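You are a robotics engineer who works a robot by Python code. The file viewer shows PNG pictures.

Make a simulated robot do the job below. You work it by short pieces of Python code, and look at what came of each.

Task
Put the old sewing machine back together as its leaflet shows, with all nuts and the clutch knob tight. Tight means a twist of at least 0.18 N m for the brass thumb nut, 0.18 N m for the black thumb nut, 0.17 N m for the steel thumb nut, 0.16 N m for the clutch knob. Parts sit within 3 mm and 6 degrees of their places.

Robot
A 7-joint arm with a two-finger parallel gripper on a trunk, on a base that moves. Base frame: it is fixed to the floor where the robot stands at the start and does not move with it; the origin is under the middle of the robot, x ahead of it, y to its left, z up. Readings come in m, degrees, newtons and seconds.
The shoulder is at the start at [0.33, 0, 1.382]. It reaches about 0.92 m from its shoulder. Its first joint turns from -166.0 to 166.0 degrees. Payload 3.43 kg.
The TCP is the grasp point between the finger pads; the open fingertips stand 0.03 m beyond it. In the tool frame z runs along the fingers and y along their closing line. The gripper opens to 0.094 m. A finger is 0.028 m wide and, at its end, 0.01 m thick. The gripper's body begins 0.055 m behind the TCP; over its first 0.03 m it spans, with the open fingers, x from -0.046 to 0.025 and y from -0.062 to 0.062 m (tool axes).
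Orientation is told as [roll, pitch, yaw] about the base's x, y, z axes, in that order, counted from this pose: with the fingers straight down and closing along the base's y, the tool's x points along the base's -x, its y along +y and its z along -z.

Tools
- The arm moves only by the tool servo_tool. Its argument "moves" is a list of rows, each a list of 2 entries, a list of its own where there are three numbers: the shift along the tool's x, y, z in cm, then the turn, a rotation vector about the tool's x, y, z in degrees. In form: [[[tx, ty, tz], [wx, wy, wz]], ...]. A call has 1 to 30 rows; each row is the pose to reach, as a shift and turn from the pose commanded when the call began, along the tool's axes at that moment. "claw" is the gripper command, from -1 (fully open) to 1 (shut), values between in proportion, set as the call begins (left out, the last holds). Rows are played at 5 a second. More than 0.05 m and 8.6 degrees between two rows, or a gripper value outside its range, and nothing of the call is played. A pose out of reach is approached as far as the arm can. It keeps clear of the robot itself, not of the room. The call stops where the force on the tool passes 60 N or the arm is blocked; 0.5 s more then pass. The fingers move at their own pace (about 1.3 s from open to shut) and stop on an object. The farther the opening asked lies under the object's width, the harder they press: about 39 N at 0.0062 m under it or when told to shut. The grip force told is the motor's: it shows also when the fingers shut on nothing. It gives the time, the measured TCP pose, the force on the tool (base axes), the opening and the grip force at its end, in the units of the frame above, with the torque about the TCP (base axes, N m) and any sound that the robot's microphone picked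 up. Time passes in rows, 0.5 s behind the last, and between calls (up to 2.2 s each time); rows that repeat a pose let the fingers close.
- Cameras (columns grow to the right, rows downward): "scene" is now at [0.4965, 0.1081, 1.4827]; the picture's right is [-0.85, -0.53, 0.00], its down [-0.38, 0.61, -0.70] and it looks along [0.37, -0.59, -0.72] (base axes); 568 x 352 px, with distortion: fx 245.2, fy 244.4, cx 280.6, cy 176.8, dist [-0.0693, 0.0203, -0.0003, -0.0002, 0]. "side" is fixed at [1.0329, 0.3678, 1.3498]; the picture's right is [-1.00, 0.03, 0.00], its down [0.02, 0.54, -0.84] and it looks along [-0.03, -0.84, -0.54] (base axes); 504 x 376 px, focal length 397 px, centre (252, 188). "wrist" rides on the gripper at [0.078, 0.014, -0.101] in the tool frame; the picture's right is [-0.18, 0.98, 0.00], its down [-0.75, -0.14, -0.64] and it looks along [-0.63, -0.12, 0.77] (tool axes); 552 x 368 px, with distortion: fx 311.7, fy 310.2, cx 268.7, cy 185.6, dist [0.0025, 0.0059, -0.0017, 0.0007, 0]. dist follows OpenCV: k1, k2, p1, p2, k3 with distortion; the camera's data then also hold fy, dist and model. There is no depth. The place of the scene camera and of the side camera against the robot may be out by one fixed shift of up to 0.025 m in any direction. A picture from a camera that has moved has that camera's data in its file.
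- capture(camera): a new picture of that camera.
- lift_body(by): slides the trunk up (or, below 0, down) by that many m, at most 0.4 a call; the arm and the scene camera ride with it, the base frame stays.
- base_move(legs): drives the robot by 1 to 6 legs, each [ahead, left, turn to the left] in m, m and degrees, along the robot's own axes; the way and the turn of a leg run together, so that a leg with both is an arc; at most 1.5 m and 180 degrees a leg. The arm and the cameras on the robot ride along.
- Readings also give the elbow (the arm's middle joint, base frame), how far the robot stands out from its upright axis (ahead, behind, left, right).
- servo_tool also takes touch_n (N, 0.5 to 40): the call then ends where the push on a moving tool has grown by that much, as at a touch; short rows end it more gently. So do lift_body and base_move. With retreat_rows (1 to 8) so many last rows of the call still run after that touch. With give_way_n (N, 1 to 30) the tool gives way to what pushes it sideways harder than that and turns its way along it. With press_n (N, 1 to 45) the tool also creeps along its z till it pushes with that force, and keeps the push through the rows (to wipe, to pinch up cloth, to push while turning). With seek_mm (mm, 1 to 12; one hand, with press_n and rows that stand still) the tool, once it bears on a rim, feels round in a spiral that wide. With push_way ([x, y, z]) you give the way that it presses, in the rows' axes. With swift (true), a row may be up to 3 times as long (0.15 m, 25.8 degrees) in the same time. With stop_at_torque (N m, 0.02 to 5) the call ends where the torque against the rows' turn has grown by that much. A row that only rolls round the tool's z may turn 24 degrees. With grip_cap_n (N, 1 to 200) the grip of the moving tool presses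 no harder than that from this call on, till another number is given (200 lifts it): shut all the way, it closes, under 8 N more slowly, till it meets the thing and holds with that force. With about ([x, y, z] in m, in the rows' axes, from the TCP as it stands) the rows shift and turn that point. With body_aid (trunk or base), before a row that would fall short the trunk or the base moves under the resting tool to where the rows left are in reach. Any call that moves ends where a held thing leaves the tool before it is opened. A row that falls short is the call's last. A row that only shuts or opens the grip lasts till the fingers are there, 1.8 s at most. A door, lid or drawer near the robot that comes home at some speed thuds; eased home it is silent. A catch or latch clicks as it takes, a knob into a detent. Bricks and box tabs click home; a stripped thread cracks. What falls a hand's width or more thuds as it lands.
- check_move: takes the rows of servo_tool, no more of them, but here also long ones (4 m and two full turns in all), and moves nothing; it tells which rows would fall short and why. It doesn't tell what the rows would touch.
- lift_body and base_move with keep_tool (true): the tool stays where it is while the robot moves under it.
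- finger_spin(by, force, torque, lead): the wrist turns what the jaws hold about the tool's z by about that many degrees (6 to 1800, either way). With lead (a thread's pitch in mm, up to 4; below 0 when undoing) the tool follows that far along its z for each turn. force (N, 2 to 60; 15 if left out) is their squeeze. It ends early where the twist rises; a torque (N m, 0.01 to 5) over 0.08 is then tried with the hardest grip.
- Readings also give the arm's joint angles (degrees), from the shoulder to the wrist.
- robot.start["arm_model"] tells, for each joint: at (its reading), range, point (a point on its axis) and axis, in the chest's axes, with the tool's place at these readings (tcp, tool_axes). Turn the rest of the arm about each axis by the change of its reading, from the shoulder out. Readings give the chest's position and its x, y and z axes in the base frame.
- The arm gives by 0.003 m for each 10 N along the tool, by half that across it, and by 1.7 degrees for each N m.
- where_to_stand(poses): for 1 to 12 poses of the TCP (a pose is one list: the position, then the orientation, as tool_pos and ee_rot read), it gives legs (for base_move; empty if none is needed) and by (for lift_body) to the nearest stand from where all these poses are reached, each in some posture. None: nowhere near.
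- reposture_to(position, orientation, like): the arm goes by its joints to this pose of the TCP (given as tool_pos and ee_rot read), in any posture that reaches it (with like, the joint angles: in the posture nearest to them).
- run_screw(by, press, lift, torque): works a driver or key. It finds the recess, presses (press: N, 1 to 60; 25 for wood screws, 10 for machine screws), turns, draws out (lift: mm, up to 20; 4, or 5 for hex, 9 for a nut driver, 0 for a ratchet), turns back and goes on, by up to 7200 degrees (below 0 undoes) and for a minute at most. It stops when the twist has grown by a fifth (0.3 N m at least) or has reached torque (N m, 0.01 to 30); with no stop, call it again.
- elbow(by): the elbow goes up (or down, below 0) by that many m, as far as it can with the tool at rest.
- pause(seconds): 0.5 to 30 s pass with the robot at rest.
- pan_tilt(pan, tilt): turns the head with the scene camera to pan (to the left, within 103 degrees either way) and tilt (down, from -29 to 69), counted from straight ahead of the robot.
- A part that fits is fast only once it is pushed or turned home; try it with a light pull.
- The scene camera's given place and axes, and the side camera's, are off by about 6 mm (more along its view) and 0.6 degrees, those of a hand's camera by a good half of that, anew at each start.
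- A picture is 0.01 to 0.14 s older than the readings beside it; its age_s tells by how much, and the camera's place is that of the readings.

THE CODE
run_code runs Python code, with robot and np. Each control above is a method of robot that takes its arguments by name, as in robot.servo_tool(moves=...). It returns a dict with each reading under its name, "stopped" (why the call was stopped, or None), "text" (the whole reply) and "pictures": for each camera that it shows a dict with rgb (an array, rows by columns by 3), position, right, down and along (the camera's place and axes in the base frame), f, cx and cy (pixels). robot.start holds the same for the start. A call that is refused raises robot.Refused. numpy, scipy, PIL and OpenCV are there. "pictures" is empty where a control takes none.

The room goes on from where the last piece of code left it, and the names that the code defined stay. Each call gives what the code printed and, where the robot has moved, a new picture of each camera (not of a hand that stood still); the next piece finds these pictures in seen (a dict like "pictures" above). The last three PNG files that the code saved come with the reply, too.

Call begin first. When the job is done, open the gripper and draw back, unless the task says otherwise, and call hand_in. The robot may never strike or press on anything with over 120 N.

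Request:
begin()

```text
The code runs in /workdir/runs/start0.
time_s: 0.0
tool_pos: [0.5562, -0.4778, 1.0998]
ee_rot: [0.0, 0.0, 0.0]
contact_force: [-1.0, 0.3, 0.0]
moment: [0.01, 0.03, 0.0]
finger_gap: 0.0939
grip_force: 0.1
joint angles: [25.1, 57.7, 59.4, 85.1, -52.0, -112.5, -93.4]
elbow: [0.6096, -0.1657, 1.2004]
trunk travel left (down, up): [-0.577, 0.033]
robot x, y, heading: [-0.0007, -0.0011, -0.1]
stands out: [0.699, 0.45, 0.29, 0.539]
chest position: [0.3303, 0.0001, 1.3826]
chest axes: [[1.0, 0.0, -0.0002], [0.0, 1.0, 0.0001], [0.0002, -0.0001, 1.0]]
head pan, tilt: [-58.0, 45.7]
at 0 s; pictures: scene, wrist, side
```

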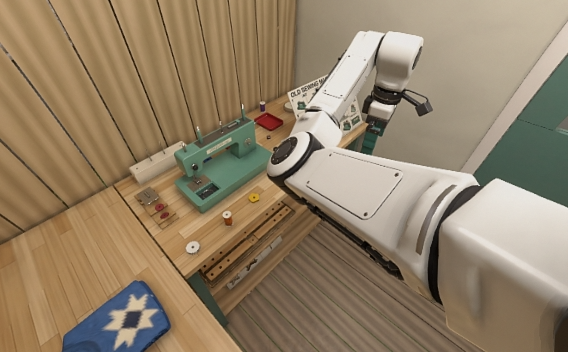

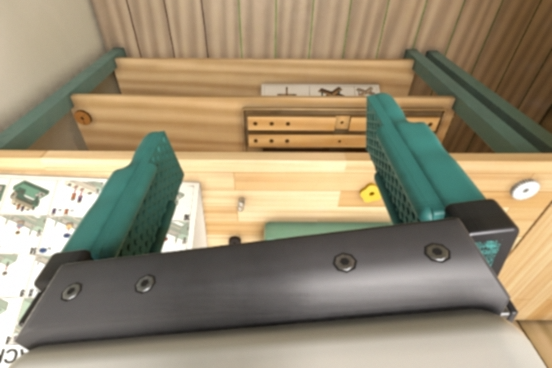

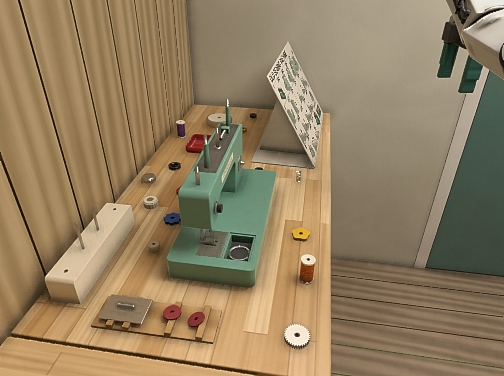

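```python
import numpy as np, cv2, os
from PIL import Image
print(os.getcwd())
s=robot.start
for k,v in s.items():
    if k!='pictures': print(k, v)
for k,v in s['pictures'].items():
    print(k,{a:(b if a!='rgb' else b.shape) for a,b in v.items()})
def save(p,name,scale=2,crop=None):
    im=p['rgb'] if isinstance(p,dict) else p
    if crop: im=im[crop[1]:crop[3],crop[0]:crop[2]]
    im=cv2.resize(im,None,fx=scale,fy=scale,interpolation=cv2.INTER_CUBIC)
    Image.fromarray(im).save(name)
save(s['pictures']['side'],'side.png',3)
save(s['pictures']['scene'],'scene.png',4,(90,50,400,300))
```

```text
/workdir/runs/start0
stopped None
text time_s: 0.0
tool_pos: [0.5562, -0.4778, 1.0998]
ee_rot: [0.0, 0.0, 0.0]
contact_force: [-1.0, 0.3, 0.0]
moment: [0.01, 0.03, 0.0]
finger_gap: 0.0939
grip_force: 0.1
joint angles: [25.1, 57.7, 59.4, 85.1, -52.0, -112.5, -93.4]
elbow: [0.6096, -0.1657, 1.2004]
trunk travel left (down, up): [-0.577, 0.033]
robot x, y, heading: [-0.0007, -0.0011, -0.1]
stands out: [0.699, 0.45, 0.29, 0.539]
chest position: [0.3303, 0.0001, 1.3826]
chest axes: [[1.0, 0.0, -0.0002], [0.0, 1.0, 0.0001], [0.0002, -0.0001, 1.0]]
head pan, tilt: [-58.0, 45.7]
time_s 0.0
tool_pos [0.5562, -0.4778, 1.0998]
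ee_rot [0.0, 0.0, 0.0]
contact_force [-1.0, 0.3, 0.0]
moment [0.01, 0.03, 0.0]
finger_gap 0.0939
grip_force 0.1
joint angles [25.1, 57.7, 59.4, 85.1, -52.0, -112.5, -93.4]
elbow [0.6096, -0.1657, 1.2004]
trunk travel left (down, up) [-0.577, 0.033]
robot x, y, heading [-0.0007, -0.0011, -0.1]
stands out [0.699, 0.45, 0.29, 0.539]
chest position [0.3303, 0.0001, 1.3826]
chest axes [[1.0, 0.0, -0.0002], [0.0, 1.0, 0.0001], [0.0002, -0.0001, 1.0]]
head pan, tilt [-58.0, 45.7]
arm_model {'at': [25.15, 57.72, 59.43, 85.13, -52.01, -112.53, -93.4], 'range': [[-164.0, 164.0], [-66.0, 124.0], [-147.0, 147.0], [2.0, 147.0], [-164.0, 164.0], [-115.0, 115.0], [-172.0, 172.0]], 'point': [[-0.0003, 0.0001, 0.1003], [-0.0003, 0.0001, 0.0003], [0.0849, -0.0399, -0.0592], [0.2792, -0.1668, -0.1817], [0.3024, -0.2744, -0.1627], [0.2257, -0.4769, -0.077], [0.2257, -0.4769, -0.147]], 'axis': [[0.0002, -0.0001, -1.0], [-0.425, -0.9052, 0.0], [0.7654, -0.3593, -0.5339], [-0.6323, -0.265, -0.728], [-0.0547, -0.9221, 0.3831], [-0.9982, 0.0592, -0.0001], [0.0001, 0.0001, -1.0]], 'slides': [False, False, False, False, False, False, False], 'tcp': [0.2257, -0.4769, -0.282], 'tool_axes': [[-1.0, -0.0002, -0.0001], [-0.0002, 1.0, 0.0001], [0.0001, 0.0001, -1.0]]}
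scene {'position': array([0.4965, 0.1081, 1.4827]), 'right': array([-8.479e-01, -5.302e-01,  1.000e-04]), 'down': array([-0.3795,  0.6068, -0.6984]), 'along': array([ 0.3702, -0.5922, -0.7157]), 'f': 245.2, 'cx': 280.6, 'cy': 176.8, 'fy': 244.4, 'dist': array([-0.0693,  0.0203, -0.0003, -0.0002,  0.    ]), 'model': 'radial', 'age_s': 0.025, 'rgb': (352, 568, 3)}
wrist {'position': array([ 0.4787, -0.4623,  1.2006]), 'right': array([1.847e-01, 9.828e-01, 2.000e-04]), 'down': array([ 0.7536, -0.1417,  0.6418]), 'along': array([ 0.6308, -0.1184, -0.7668]), 'f': 311.7, 'cx': 268.7, 'cy': 185.6, 'fy': 310.2, 'dist': array([ 0.0025,  0.0059, -0.0017,  0.0007,  0.    ]), 'model': 'radial', 'age_s': 0.025, 'rgb': (368, 552, 3)}
side {'position': array([1.0329, 0.3678, 1.3498]), 'right': array([-0.9995,  0.0308,  0.    ]), 'down': array([ 0.0166,  0.5387, -0.8424]), 'along': array([-0.0259, -0.842 , -0.5389]), 'f': 397.0, 'cx': 252.0, 'cy': 188.0, 'age_s': 0.06, 'rgb': (376, 504, 3)}
at 0 s; pictures: side.png, scene.png
```

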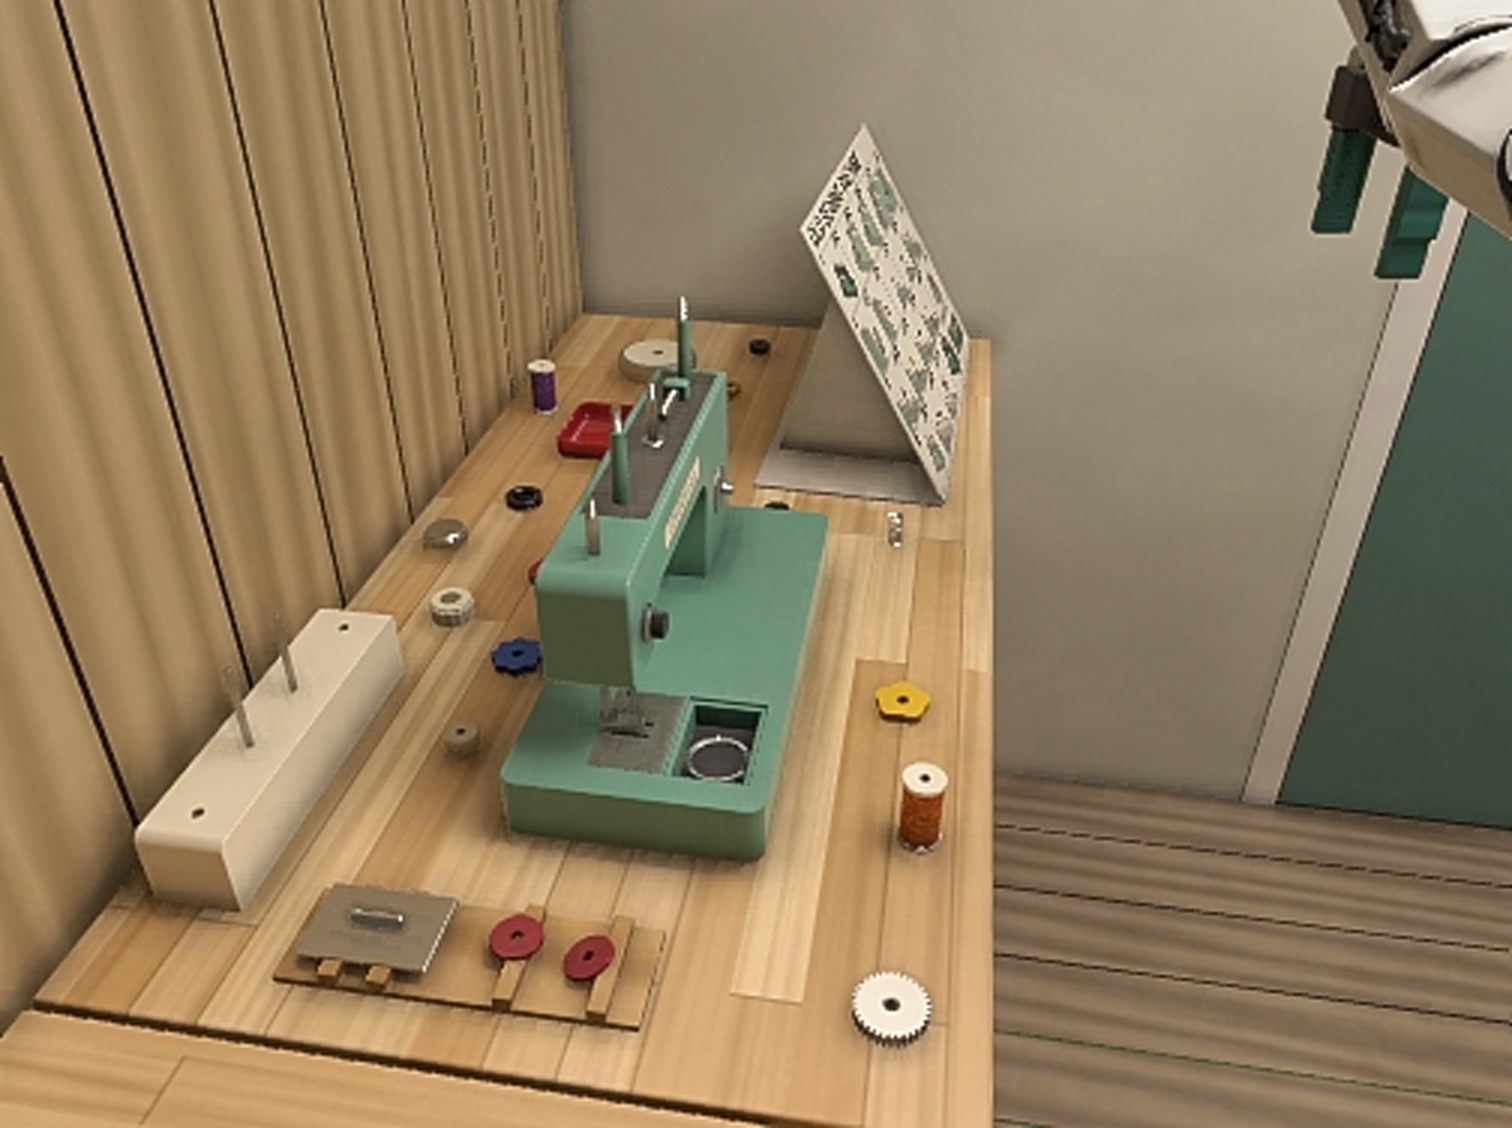

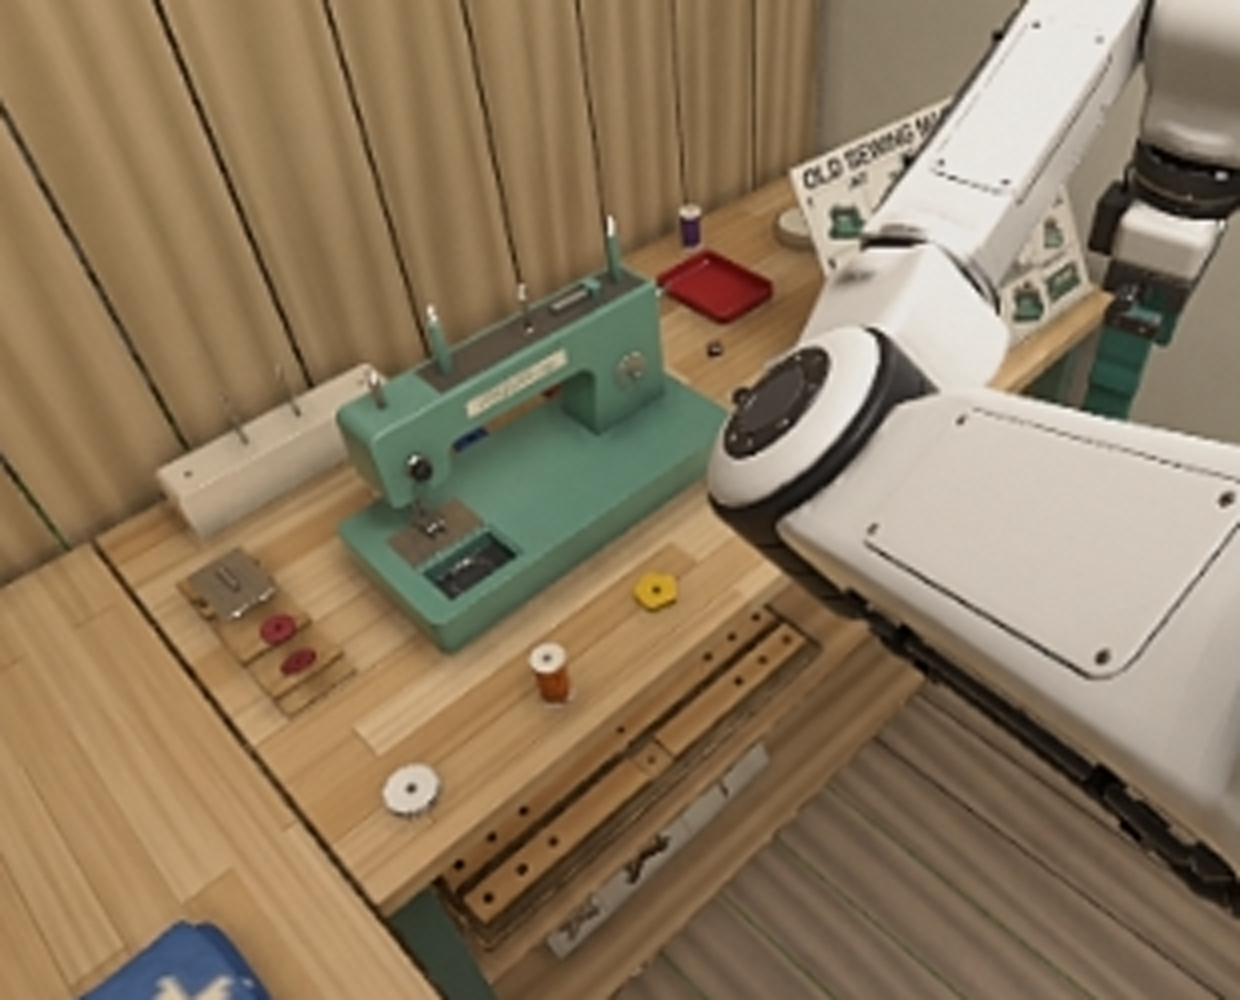

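```python
from scipy.spatial.transform import Rotation as Rot
np.set_printoptions(precision=4,suppress=True,linewidth=160)
R0=np.diag([-1.,1,-1])
def Rof(e): return Rot.from_euler('xyz',e,degrees=True).as_matrix()@R0
def eof(R): return Rot.from_matrix(R@R0.T).as_euler('xyz',degrees=True)
def KD(p):
    K=np.array([[p['f'],0,p['cx']],[0,p.get('fy',p['f']),p['cy']],[0,0,1.]])
    return K,np.array(p.get('dist',np.zeros(5)),float)
def Rcam(p):
    M=np.array([p['right'],p['down'],p['along']],float).T
    U,_,Vt=np.linalg.svd(M); return U@Vt
def ray(p,uv):
    K,D=KD(p)
    x=cv2.undistortPointsIter(np.array([[uv]],float),K,D,None,None,(3,50,1e-9))[0,0]
    d=Rcam(p)@np.array([x[0],x[1],1.]); return np.array(p['position'],float),d/np.linalg.norm(d)
def proj(p,X):
    X=np.atleast_2d(np.array(X,float)); K,D=KD(p)
    Xc=(X-np.array(p['position']))@Rcam(p)
    uv,_=cv2.projectPoints(Xc,np.zeros(3),np.zeros(3),K,D); return uv[:,0] if len(X)>1 else uv[0,0]
def onz(p,uv,z):
    o,d=ray(p,uv); return o+d*(z-o[2])/d[2]
def tri(obs):
    A=np.zeros((3,3));b=np.zeros(3)
    for p,uv in obs:
        o,d=ray(p,uv);M=np.eye(3)-np.outer(d,d);A+=M;b+=M@o
    X=np.linalg.solve(A,b)
    return X,np.array([np.linalg.norm(proj(p,X)-np.array(uv)) for p,uv in obs])
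P0=robot.start['pictures']
def sd(u,v): return (P0['side'],((u+.5)/3-.5,(v+.5)/3-.5))
def sc(u,v): return (P0['scene'],((u+.5)/4-.5+90,(v+.5)/4-.5+50))
for n,a,b in [('gear',(891,1003),(411,789)),('yellow',(902,700),(656,590)),('spool',(925,778),(547,657)),('pinR',(683,298),(611,217)),('pinL',(617,408),(431,307)),('purple',(542,365),(690,210)),('leafTL',(801,230),(790,168)),('red1',(517,936),(278,629)),('coverhole',(197,812),(187,474))]:
    print(n,*tri([sd(*a),sc(*b)]))
print(tri([sd(891,1003),(P0['wrist'],(526,189))]))
```

```text
gear [ 0.9411 -0.0671  0.7689] [1.9293 0.9898]
yellow [ 0.8982 -0.3415  0.7674] [1.2885 0.7736]
spool [ 0.905  -0.2041  0.8151] [1.2028 0.6875]
pinR [ 1.0619 -0.5246  1.0231] [1.2927 0.8102]
pinL [ 1.0999 -0.3298  1.0212] [1.5386 0.8893]
purple [ 1.2332 -0.8783  0.8179] [1.1854 0.7308]
leafTL [ 0.9611 -0.6837  1.0291] [0.2861 0.1939]
red1 [ 1.1596 -0.1139  0.7771] [2.2716 1.0943]
coverhole [ 1.3607 -0.1789  0.8203] [2.5033 1.1583]
(array([ 0.9382, -0.0697,  0.7649]), array([2.9226, 2.8541]))
at 0 s; pictures: none, as the robot has not moved
```

```python
for n,a in [('leafBL',(944,503)),('leafBR',(968,338)),('benchfrontnear',(992,1100)),('benchfrontfar',(990,340)),('benchbackfar',(583,315)),('benchbacknear',(35,1000)),('standback',(755,485)),('bed fl',(762,858)),('bed bl',(507,832))]:
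    print(n,onz(*sd(*a),0.76))
print('TR',onz(*sd(864,124),1.029))
w=P0['wrist']
Rt=Rof(s['ee_rot']); CAMP=Rt.T@(w['position']-np.array(s['tool_pos'])); CAMR=Rt.T@Rcam(w)
print(CAMP,CAMR)
ST={'r':robot.start}
def upd(r):
    ST['r']=r; return r
def cur():
    r=ST['r']; return np.array(r['tool_pos'],float),Rof(r['ee_rot'])
def brief(r,extra=True):
    print('t',r['time_s'],'pos',r['tool_pos'],'rot',r['ee_rot'],'F',r['contact_force'],'M',r['moment'],'gap',r['finger_gap'],'grip',r['grip_force'],'stop',r['stopped'])
    if extra:
        print('   q',r['joint angles'],'elbow',r['elbow'])
        known=('time_s','tool_pos','ee_rot','contact_force','moment','finger_gap','grip_force','joint angles','elbow','trunk travel','robot x','stands out','chest','head pan')
        for l in r['text'].split('\n'):
            if not l.startswith(known): print('   |',l)
def rows_to(p1,R1,step=0.04,ang=7.5,p0=None,R0_=None,nmin=1):
    pc,Rc=cur()
    if p0 is None: p0,R0_=pc,Rc
    rv=Rot.from_matrix(R0_.T@R1).as_rotvec()
    n=int(max(nmin,np.ceil(np.linalg.norm(p1-p0)/step),np.ceil(np.degrees(np.linalg.norm(rv))/ang)))
    rows=[]
    for i in range(1,n+1):
        t=i/n; p=p0+(p1-p0)*t; R=R0_@Rot.from_rotvec(rv*t).as_matrix()
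        rows.append([list(Rc.T@(p-pc)*100),list(np.degrees(Rot.from_matrix(Rc.T@R).as_rotvec()))])
    return rows
def chk(p1,R1):
    r=robot.check_move(moves=rows_to(np.array(p1,float),R1,step=0.1,ang=20)); print(r['text']); return r
print(robot.check_move(moves=[[[0,0,-1],[0,0,0]]]))
```

```text
leafBL [ 0.814  -0.6629  0.76  ]
leafBR [ 0.7115 -1.0962  0.76  ]
benchfrontnear [ 0.8942 -0.0141  0.76  ]
benchfrontfar [ 0.6841 -1.0885  0.76  ]
benchbackfar [ 1.2229 -1.1952  0.76  ]
benchbacknear [ 1.4412 -0.0947  0.76  ]
standback [ 1.0019 -0.7061  0.76  ]
bed fl [ 1.0123 -0.1929  0.76  ]
bed bl [ 1.1849 -0.2219  0.76  ]
TR [ 0.8607 -1.1     1.029 ]
[ 0.0775  0.0155 -0.1008] [[-0.1847 -0.7536 -0.6308]
 [ 0.9828 -0.1417 -0.1184]
 [-0.0002 -0.6418  0.7668]]
{'stopped': None, 'text': 'every row is in reach', 'every row is in reach': '', 'pictures': {}}
at 0 s; pictures: scene, wrist, side
```

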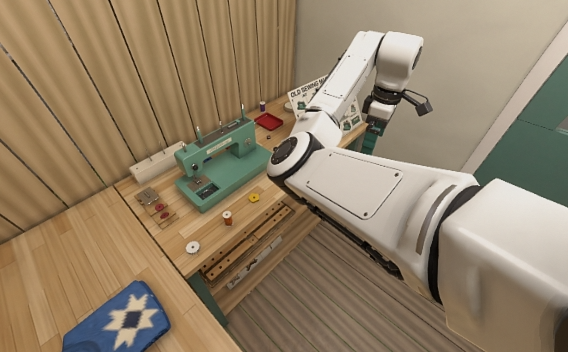

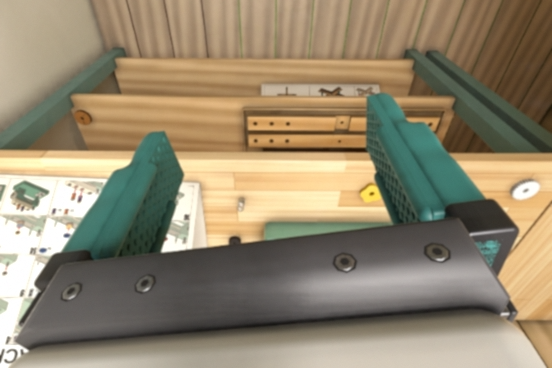

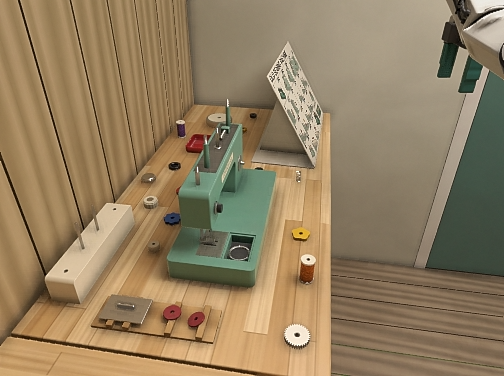

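```python
BA=np.radians(-11.06)
U=np.array([np.cos(BA),np.sin(BA),0]);V=np.array([-np.sin(BA),np.cos(BA),0]);Z=np.array([0,0,1.])
def nrm(a): a=np.array(a,float); return a/np.linalg.norm(a)
def lookpose(target,d,dist,right,px=(270,95)):
    # pose of the tool so that the ray of pixel px goes along d and hits target at dist
    rc=nrm([(px[0]-268.7)/311.7,(px[1]-185.6)/310.2,1]); xr=nrm(np.array([1,0,0])-rc*rc[0])
    A=np.array([xr,np.cross(rc,xr),rc]).T
    d=nrm(d); xw=nrm(np.array(right)-d*np.dot(right,d)); B=np.array([xw,np.cross(d,xw),d]).T
    Rc=B@A.T; Rt=Rc@CAMR.T
    return np.array(target)-d*dist-Rt@CAMP,Rt
def move(p1,R1=None,step=0.04,ang=7.5,show=True,**kw):
    if R1 is None: R1=cur()[1]
    p1=np.array(p1,float)
    while True:
        rows=rows_to(p1,R1,step,ang)
        r=upd(robot.servo_tool(moves=rows[:30],**kw))
        if len(rows)<=30 or r['stopped']: break
    if show: brief(r)
    return r
LC=np.array([0.837,-0.885,0.895]); LN=-U*np.cos(np.radians(29))+Z*np.sin(np.radians(29)); LUP=U*np.sin(np.radians(29))+Z*np.cos(np.radians(29))
p,R=lookpose(LC+V*0.08,-LN,0.42,V)
print(p,eof(R)); c=chk(p,R)
```

```text
[ 0.6132 -0.7612  1.0664] [ -8.168  -36.5766   2.1196]
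would fall short: row 3 (row 3: the arm is stretched; short by 0.071 m and 9.0 degrees; no clear posture reaches the last pose from here; it does with the base 0.0 m ahead and -0.1 to the left and the trunk moved by -0.15; with body_aid the robot looks for a place from which the rows are in reach)
at 0 s; pictures: scene, wrist, side
```

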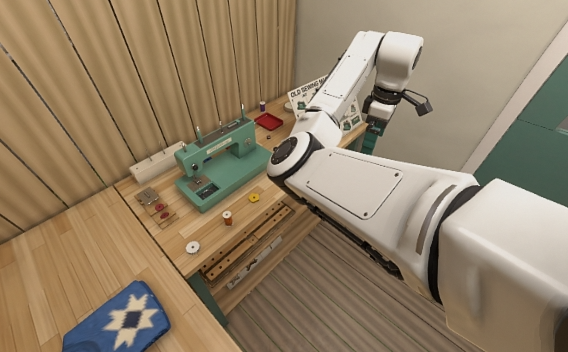

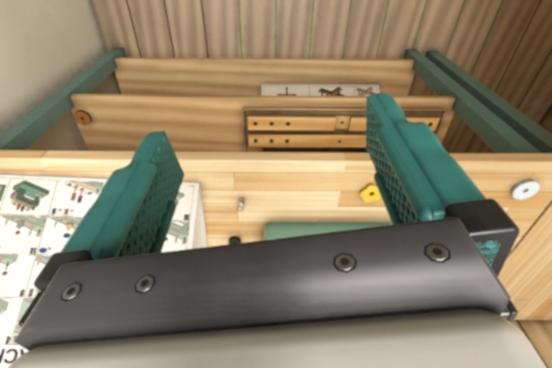

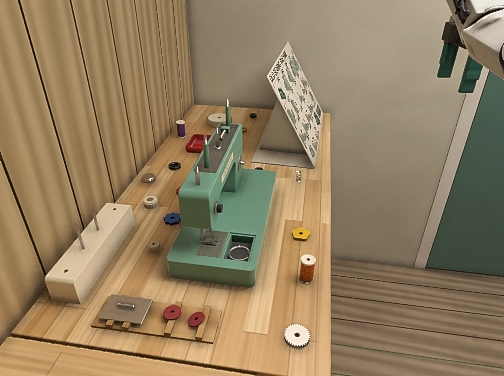

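```python
ims=[]
ROOM=[]
for pan,tilt in [(0,60),(70,50),(-100,50),(0,25)]:
    upd(robot.pan_tilt(pan=pan,tilt=tilt)); c=robot.capture(camera='scene'); pp=c['pictures']['scene']; ROOM.append(pp); ims.append(pp['rgb'])
    print(pp['position'],pp['along'])
Image.fromarray(np.vstack([np.hstack(ims[:2]),np.hstack(ims[2:])])).save('room.png')
print(c.keys())
```

```text
[0.5243 0.1948 1.4596] [ 0.4995 -0.0001 -0.8663]
[0.4755 0.2858 1.4753] [ 0.2208  0.6039 -0.7659]
[0.4253 0.0995 1.4753] [-0.1123 -0.6333 -0.7657]
[0.5623 0.1948 1.5233] [ 0.9061 -0.0005 -0.423 ]
dict_keys(['stopped', 'text', 'taken', 'pictures'])
at 9 s; pictures: scene, wrist, side, room.png
```

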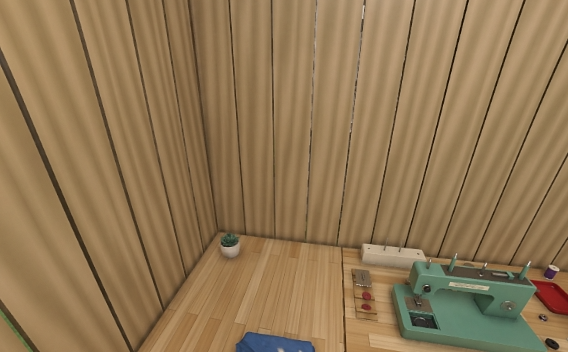

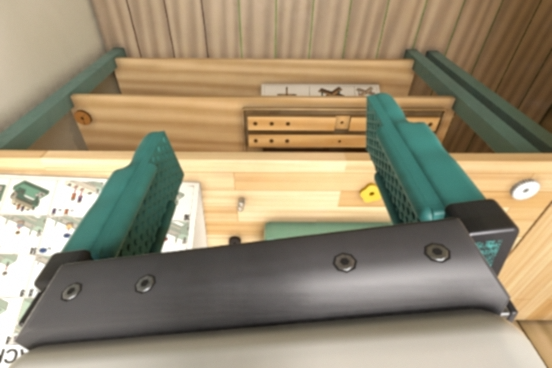

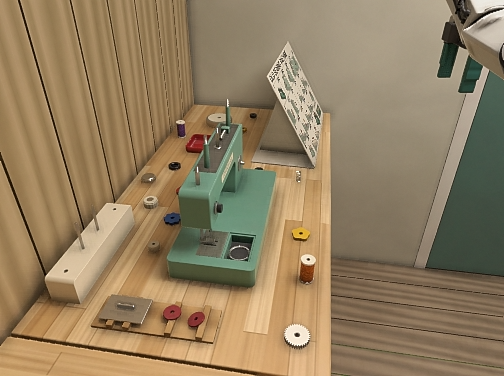

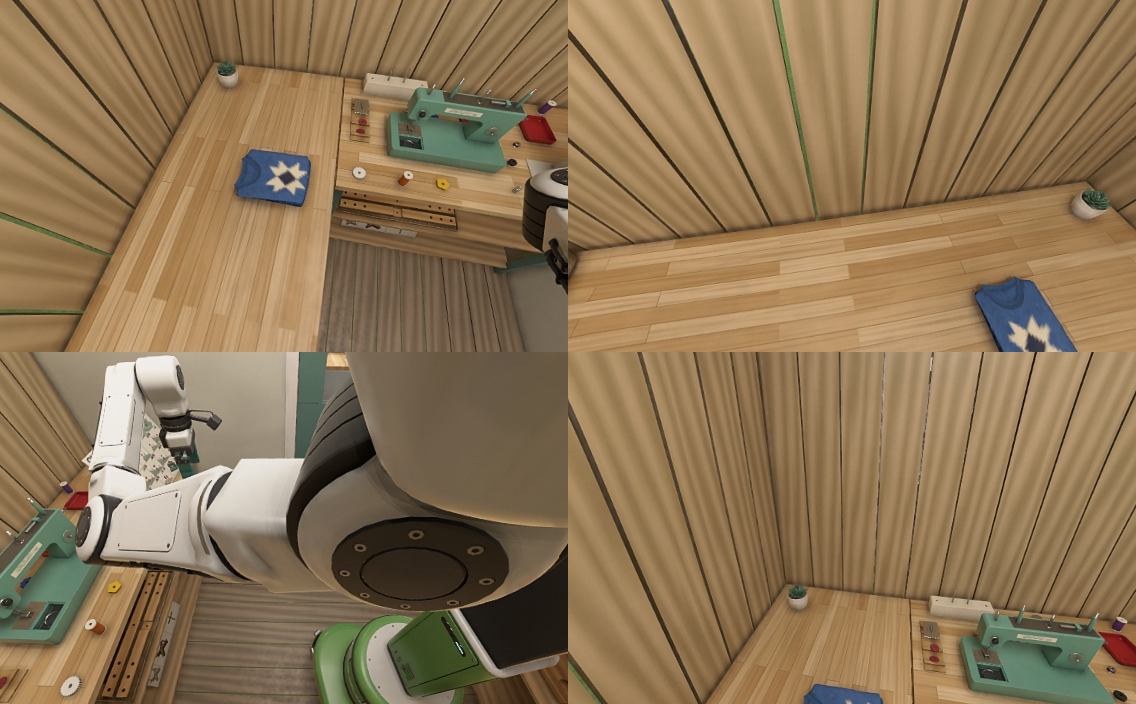

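```python
def uv(X): return np.array([X@U,X@V,X[2]])
def W(u,v,z): return U*u+V*v+Z*z
for n,i,px,z in [('edge',0,(335,190),.76),('edge',0,(318,350),.76),('wall',0,(70,350),.76),('corner',0,(215,63),.76),('left end',1,(0,260),.76),('base',2,(315,290),0.3),('base',2,(322,345),0.3),('base',2,(315,290),0.2),('wallfloor',0,(505,272),0),('wallfloor',0,(527,350),0)]:
    X=onz(ROOM[i],px,z); print(n,X,uv(X))
X=onz(*sd(1280,803),0);print('door floor',X,uv(X))
X=onz(*sd(1000,772),0);print('wall floor',X,uv(X))
ims=[]
for pan,tilt in [(100,69),(-45,69),(-103,69),(-103,30)]:
    upd(robot.pan_tilt(pan=pan,tilt=tilt)); c=robot.capture(camera='scene'); pp=c['pictures']['scene']; ROOM.append(pp); ims.append(pp['rgb'])
Image.fromarray(np.vstack([np.hstack(ims[:2]),np.hstack(ims[2:])])).save('room.png')
```

```text
edge [0.8786 0.0203 0.76  ] [0.8584 0.1885 0.76  ]
edge [0.4473 0.1053 0.76  ] [0.4188 0.1892 0.76  ]
wall [0.4388 0.708  0.76  ] [0.2949 0.779  0.76  ]
corner [1.5365 0.4974 0.76  ] [1.4125 0.7829 0.76  ]
left end [-0.2523  0.831   0.76  ] [-0.407   0.7672  0.76  ]
base [ 0.2164 -0.1793  0.3   ] [ 0.2468 -0.1345  0.3   ]
base [0.2434 0.0354 0.3   ] [0.2321 0.0814 0.3   ]
base [ 0.1986 -0.203   0.2   ] [ 0.2339 -0.1612  0.2   ]
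wallfloor [ 0.7186 -1.1205  0.    ] [ 0.9202 -0.9618  0.    ]
wallfloor [ 0.3429 -1.0605  0.    ] [ 0.54  -0.975  0.   ]
door floor [ 0.1521 -1.0079  0.    ] [ 0.3426 -0.96    0.    ]
wall floor [ 0.5859 -1.0938  0.    ] [ 0.7848 -0.9611  0.    ]
at 17 s; pictures: scene, wrist, side, room.png
```

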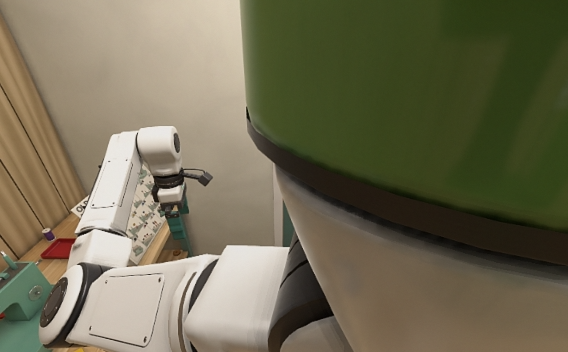

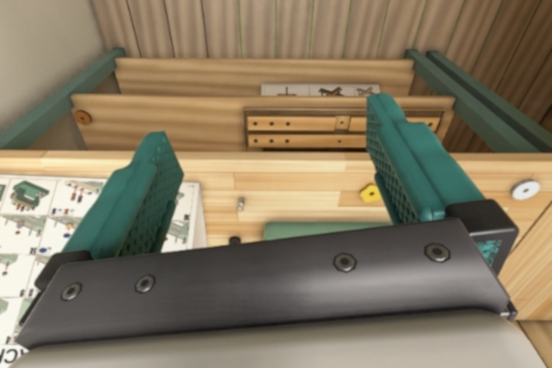

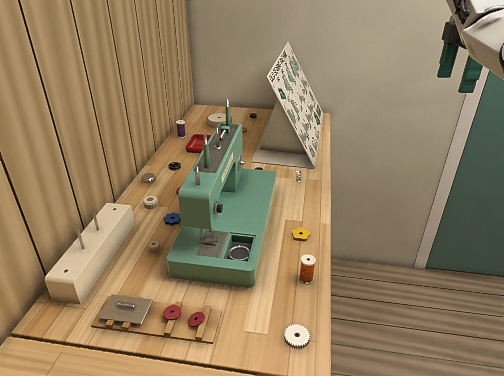

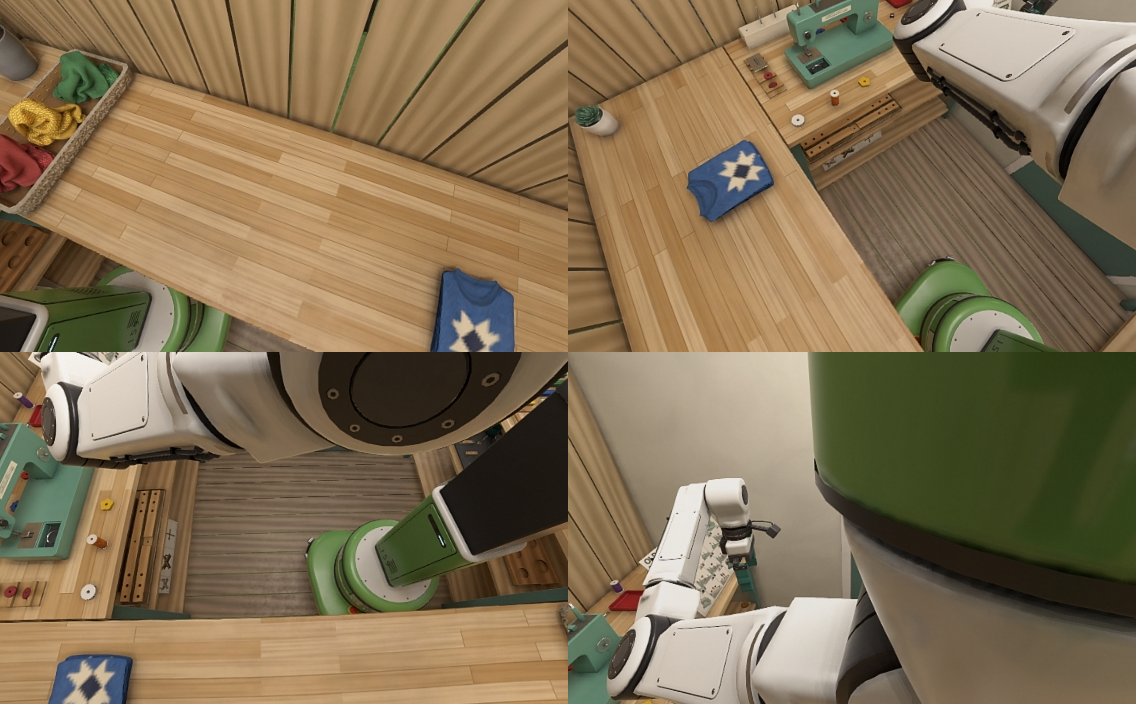

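```python
upd(robot.pan_tilt(pan=-30,tilt=45))
c=chk([0.72,-0.2,1.13],Rof([0,0,0]))
r=move([0.72,-0.2,1.13],Rof([0,0,0]))
print(r['stands out'])
```

```text
every row is in reach
t 20.7 pos [0.7216, -0.1975, 1.1289] rot [-0.1, 0.1, -0.1] F [0.3, 0.3, -0.1] M [-0.03, -0.01, 0.02] gap 0.0939 grip 0.0 stop None
   q [-26.3, 74.4, 83.5, 104.0, -76.3, -99.7, -75.6] elbow [0.6698, 0.1274, 1.2851]
   | joints allow a turn about the tool's z of: [250.0, -100.0]
[0.829, 0.45, 0.29, 0.29]
at 21 s; pictures: scene, wrist, side
```

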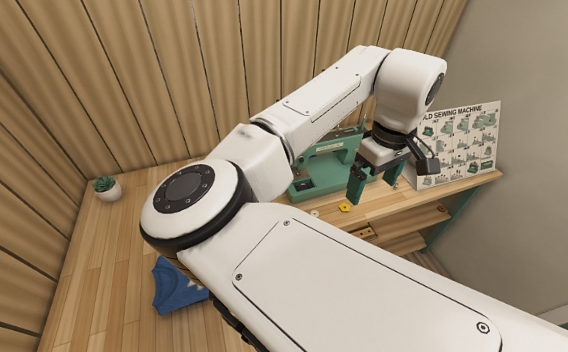

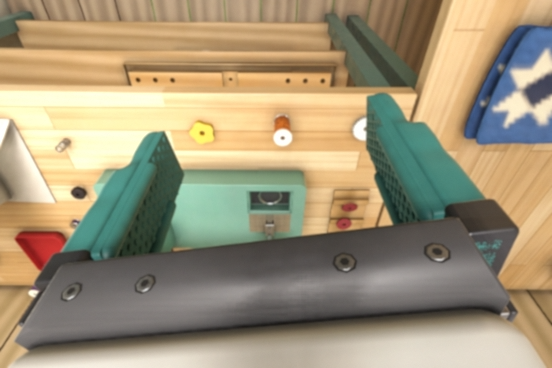

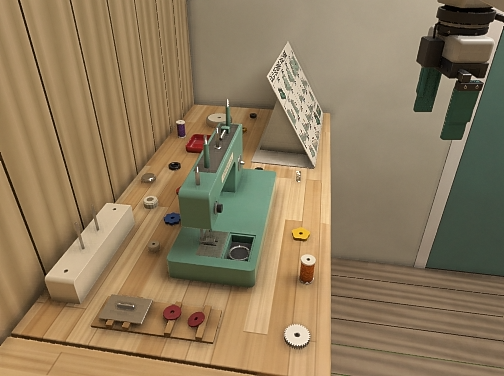

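```python
r=upd(robot.base_move(legs=[[0,-0.35,0],[0,0,-11]])); brief(r); print(r['robot x, y, heading'],r['chest position'])
p,R=lookpose(LC,-LN,0.42,V)
print(p,eof(R),uv(p)); c=chk(p,R)
```

```text
t 24.0 pos [0.6706, -0.6789, 1.1281] rot [0.0, 0.0, -10.9] F [0.6, -0.1, -0.9] M [0.01, -0.01, -0.02] gap 0.0939 grip 0.1 stop None
   q [-26.2, 74.5, 83.6, 104.0, -76.3, -99.8, -75.8] elbow [0.6795, -0.3544, 1.287]
[-0.001, -0.3485, -10.8] [0.325, -0.4107, 1.3824]
[ 0.5979 -0.8397  1.0664] [ -8.168  -36.5766   2.1196] [ 0.7479 -0.7094  1.0664]
every row is in reach
at 24 s; pictures: scene, wrist, side
```

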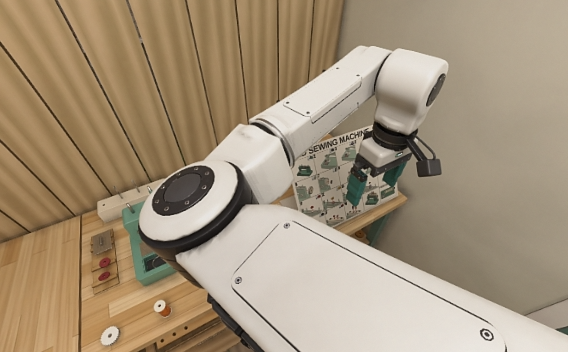

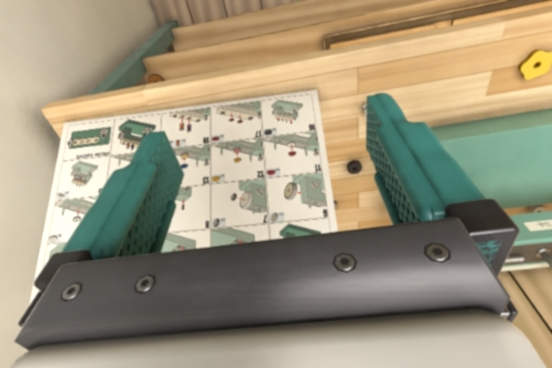

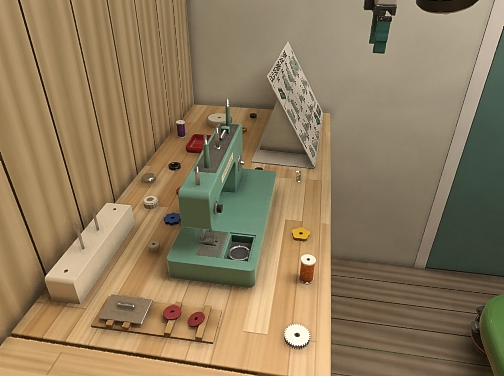

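```python
r=move(p,R)
def cap(cam='wrist'): return robot.capture(camera=cam)['pictures'][cam]
LP=[cap()]
Image.fromarray(cv2.resize(LP[0]['rgb'][::-1,::-1],None,fx=3,fy=3,interpolation=cv2.INTER_CUBIC)).save('a.png')
```

```text
t 25.8 pos [0.5981, -0.8396, 1.0686] rot [-8.4, -36.5, 2.3] F [0.4, 0.4, 1.3] M [0.0, 0.02, -0.04] gap 0.0939 grip 0.1 stop None
   q [3.9, 73.2, 93.0, 105.3, -36.9, -102.5, -115.3] elbow [0.6588, -0.5396, 1.27]
   | joints allow a turn about the tool's z of: [320.0, -90.0]
at 26 s; pictures: scene, wrist, side, a.png
```

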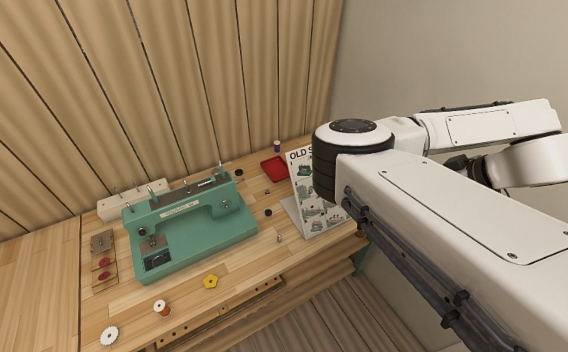

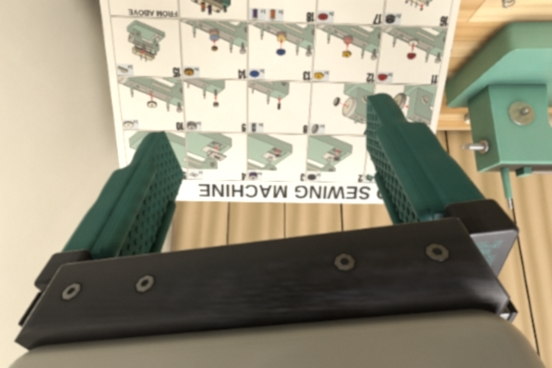

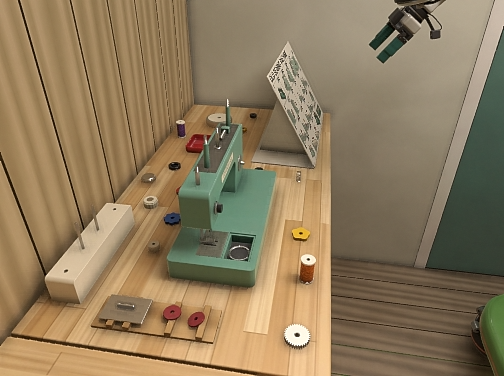

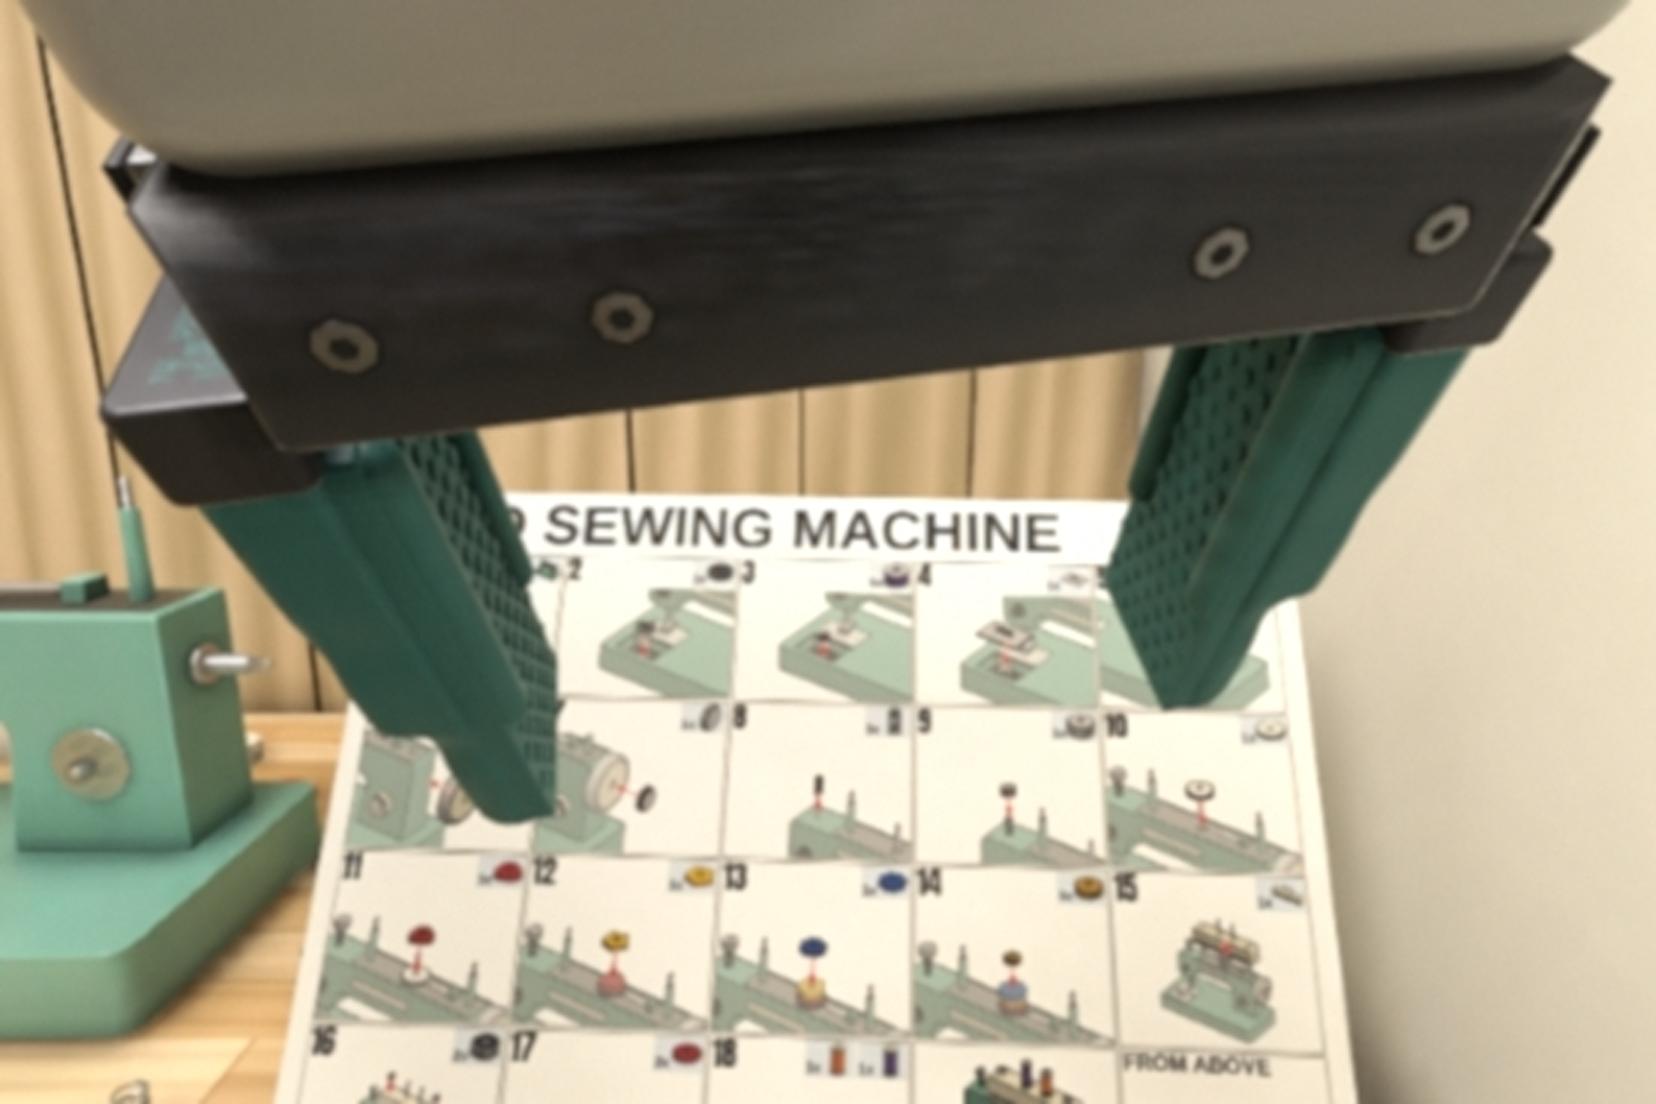

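```python
for dv in (0.08,-0.06):
    p,R=lookpose(LC+V*dv,-LN,0.30,V); r=move(p,R); LP.append(cap())
sift=cv2.SIFT_create()
def match(a,b,mask=None):
    ga=cv2.cvtColor(cv2.resize(a['rgb'],None,fx=2,fy=2,interpolation=cv2.INTER_CUBIC),cv2.COLOR_RGB2GRAY);gb=cv2.cvtColor(cv2.resize(b['rgb'],None,fx=2,fy=2,interpolation=cv2.INTER_CUBIC),cv2.COLOR_RGB2GRAY)
    ka,da=sift.detectAndCompute(ga,None);kb,db=sift.detectAndCompute(gb,None)
    m=[x[0] for x in cv2.BFMatcher().knnMatch(da,db,k=2) if x[0].distance<0.7*x[1].distance]
    return [((np.array(ka[x.queryIdx].pt)+.5)/2-.5,(np.array(kb[x.trainIdx].pt)+.5)/2-.5) for x in m]
pts=[]
for a,b in [(1,2),(0,1),(0,2)]:
  for x,y in match(LP[a],LP[b]):
    if np.linalg.norm(x-y)<5: continue
    X,e=tri([(LP[a],x),(LP[b],y)])
    if e.max()<2.5 and abs((X-LC)@LN)<0.04: pts.append(X)
pts=np.array(pts);print(len(pts))
A=np.c_[(pts-LC)@V,(pts-LC)@LUP,np.ones(len(pts))];b=(pts-LC)@LN
k=np.ones(len(b),bool)
for i in range(4):
    co=np.linalg.lstsq(A[k],b[k],rcond=None)[0];res=A@co-b;k=abs(res)<2*res[k].std()
print(co,res[k].std(),k.sum())
```

```text
t 27.8 pos [0.7182, -0.782, 1.0072] rot [-7.9, -36.9, 2.0] F [-0.3, 0.3, 0.3] M [-0.01, -0.04, 0.01] gap 0.0939 grip 0.0 stop None
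   q [-11.0, 71.5, 100.0, 98.8, -32.4, -85.0, -104.8] elbow [0.6755, -0.448, 1.2593]
   | joints allow a turn about the tool's z of: [310.0, -120.0]
t 29.1 pos [0.6895, -0.9167, 1.009] rot [-8.1, -36.4, 2.3] F [1.2, -0.2, 0.3] M [-0.05, 0.01, -0.01] gap 0.0939 grip 0.2 stop None
   q [11.4, 70.7, 91.5, 75.8, -34.2, -84.0, -103.0] elbow [0.6312, -0.5791, 1.2582]
   | joints allow a turn about the tool's z of: [290.0, -110.0]
474
[-0.0238 -0.0221  0.0062] 0.0015233879750480473 377
at 29 s; pictures: scene, wrist, side
```

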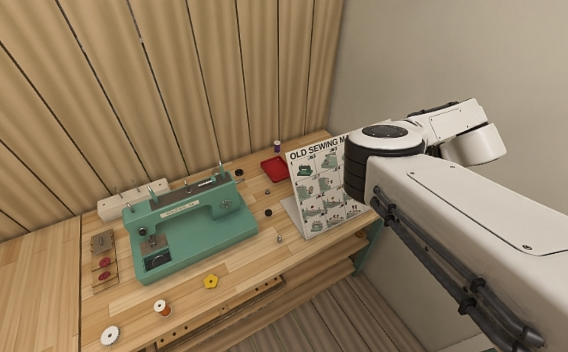

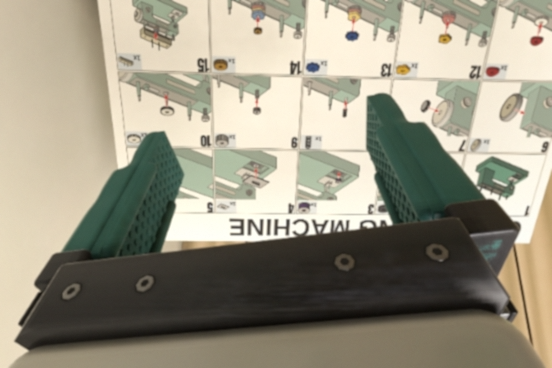

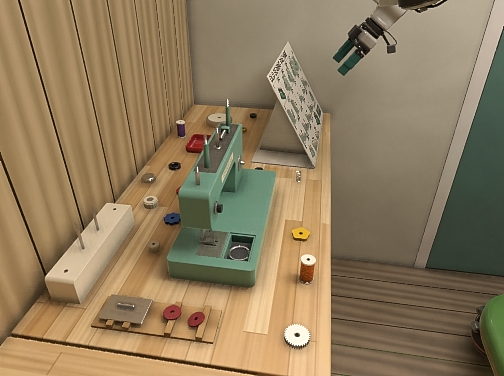

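```python
LC=LC+LN*co[2]; LV=nrm(V+LN*co[0]); LUP=nrm(LUP+LN*co[1]); LN=nrm(np.cross(LUP,LV)); 
if LN[2]<0: LN=-LN
LUP=np.cross(LV,LN); 
if LUP[2]<0: LUP=-LUP
print(LC,LV,LUP,LN)
def rect(p,C,ex,ey,w,h,res,interp=cv2.INTER_CUBIC):
    # picture of the plane round C; ex to the right, ey up
    nx,ny=int(round(w/res)),int(round(h/res))
    gx,gy=np.meshgrid((np.arange(nx)-(nx-1)/2)*res,-(np.arange(ny)-(ny-1)/2)*res)
    X=np.array(C)+gx[...,None]*ex+gy[...,None]*ey
    Xc=(X-np.array(p['position']))@Rcam(p);K,D=KD(p)
    x=Xc[...,0]/Xc[...,2];y=Xc[...,1]/Xc[...,2];r2=x*x+y*y;k=1+D[0]*r2+D[1]*r2*r2
    xd=x*k+2*D[2]*x*y+D[3]*(r2+2*x*x);yd=y*k+D[2]*(r2+2*y*y)+2*D[3]*x*y
    return cv2.remap(p['rgb'],(K[0,0]*xd+K[0,2]).astype('f4'),(K[1,1]*yd+K[1,2]).astype('f4'),interp)
Image.fromarray(np.vstack([rect(LP[i],LC,-LV,LUP,0.5,0.36,0.0005) for i in (0,1)])).save('a.png')
```

```text
[ 0.8317 -0.884   0.898 ] [ 0.2122  0.9771 -0.0116] [ 0.4946 -0.0972  0.8637] [-0.8428  0.189   0.5039]
at 29 s; pictures: a.png
```

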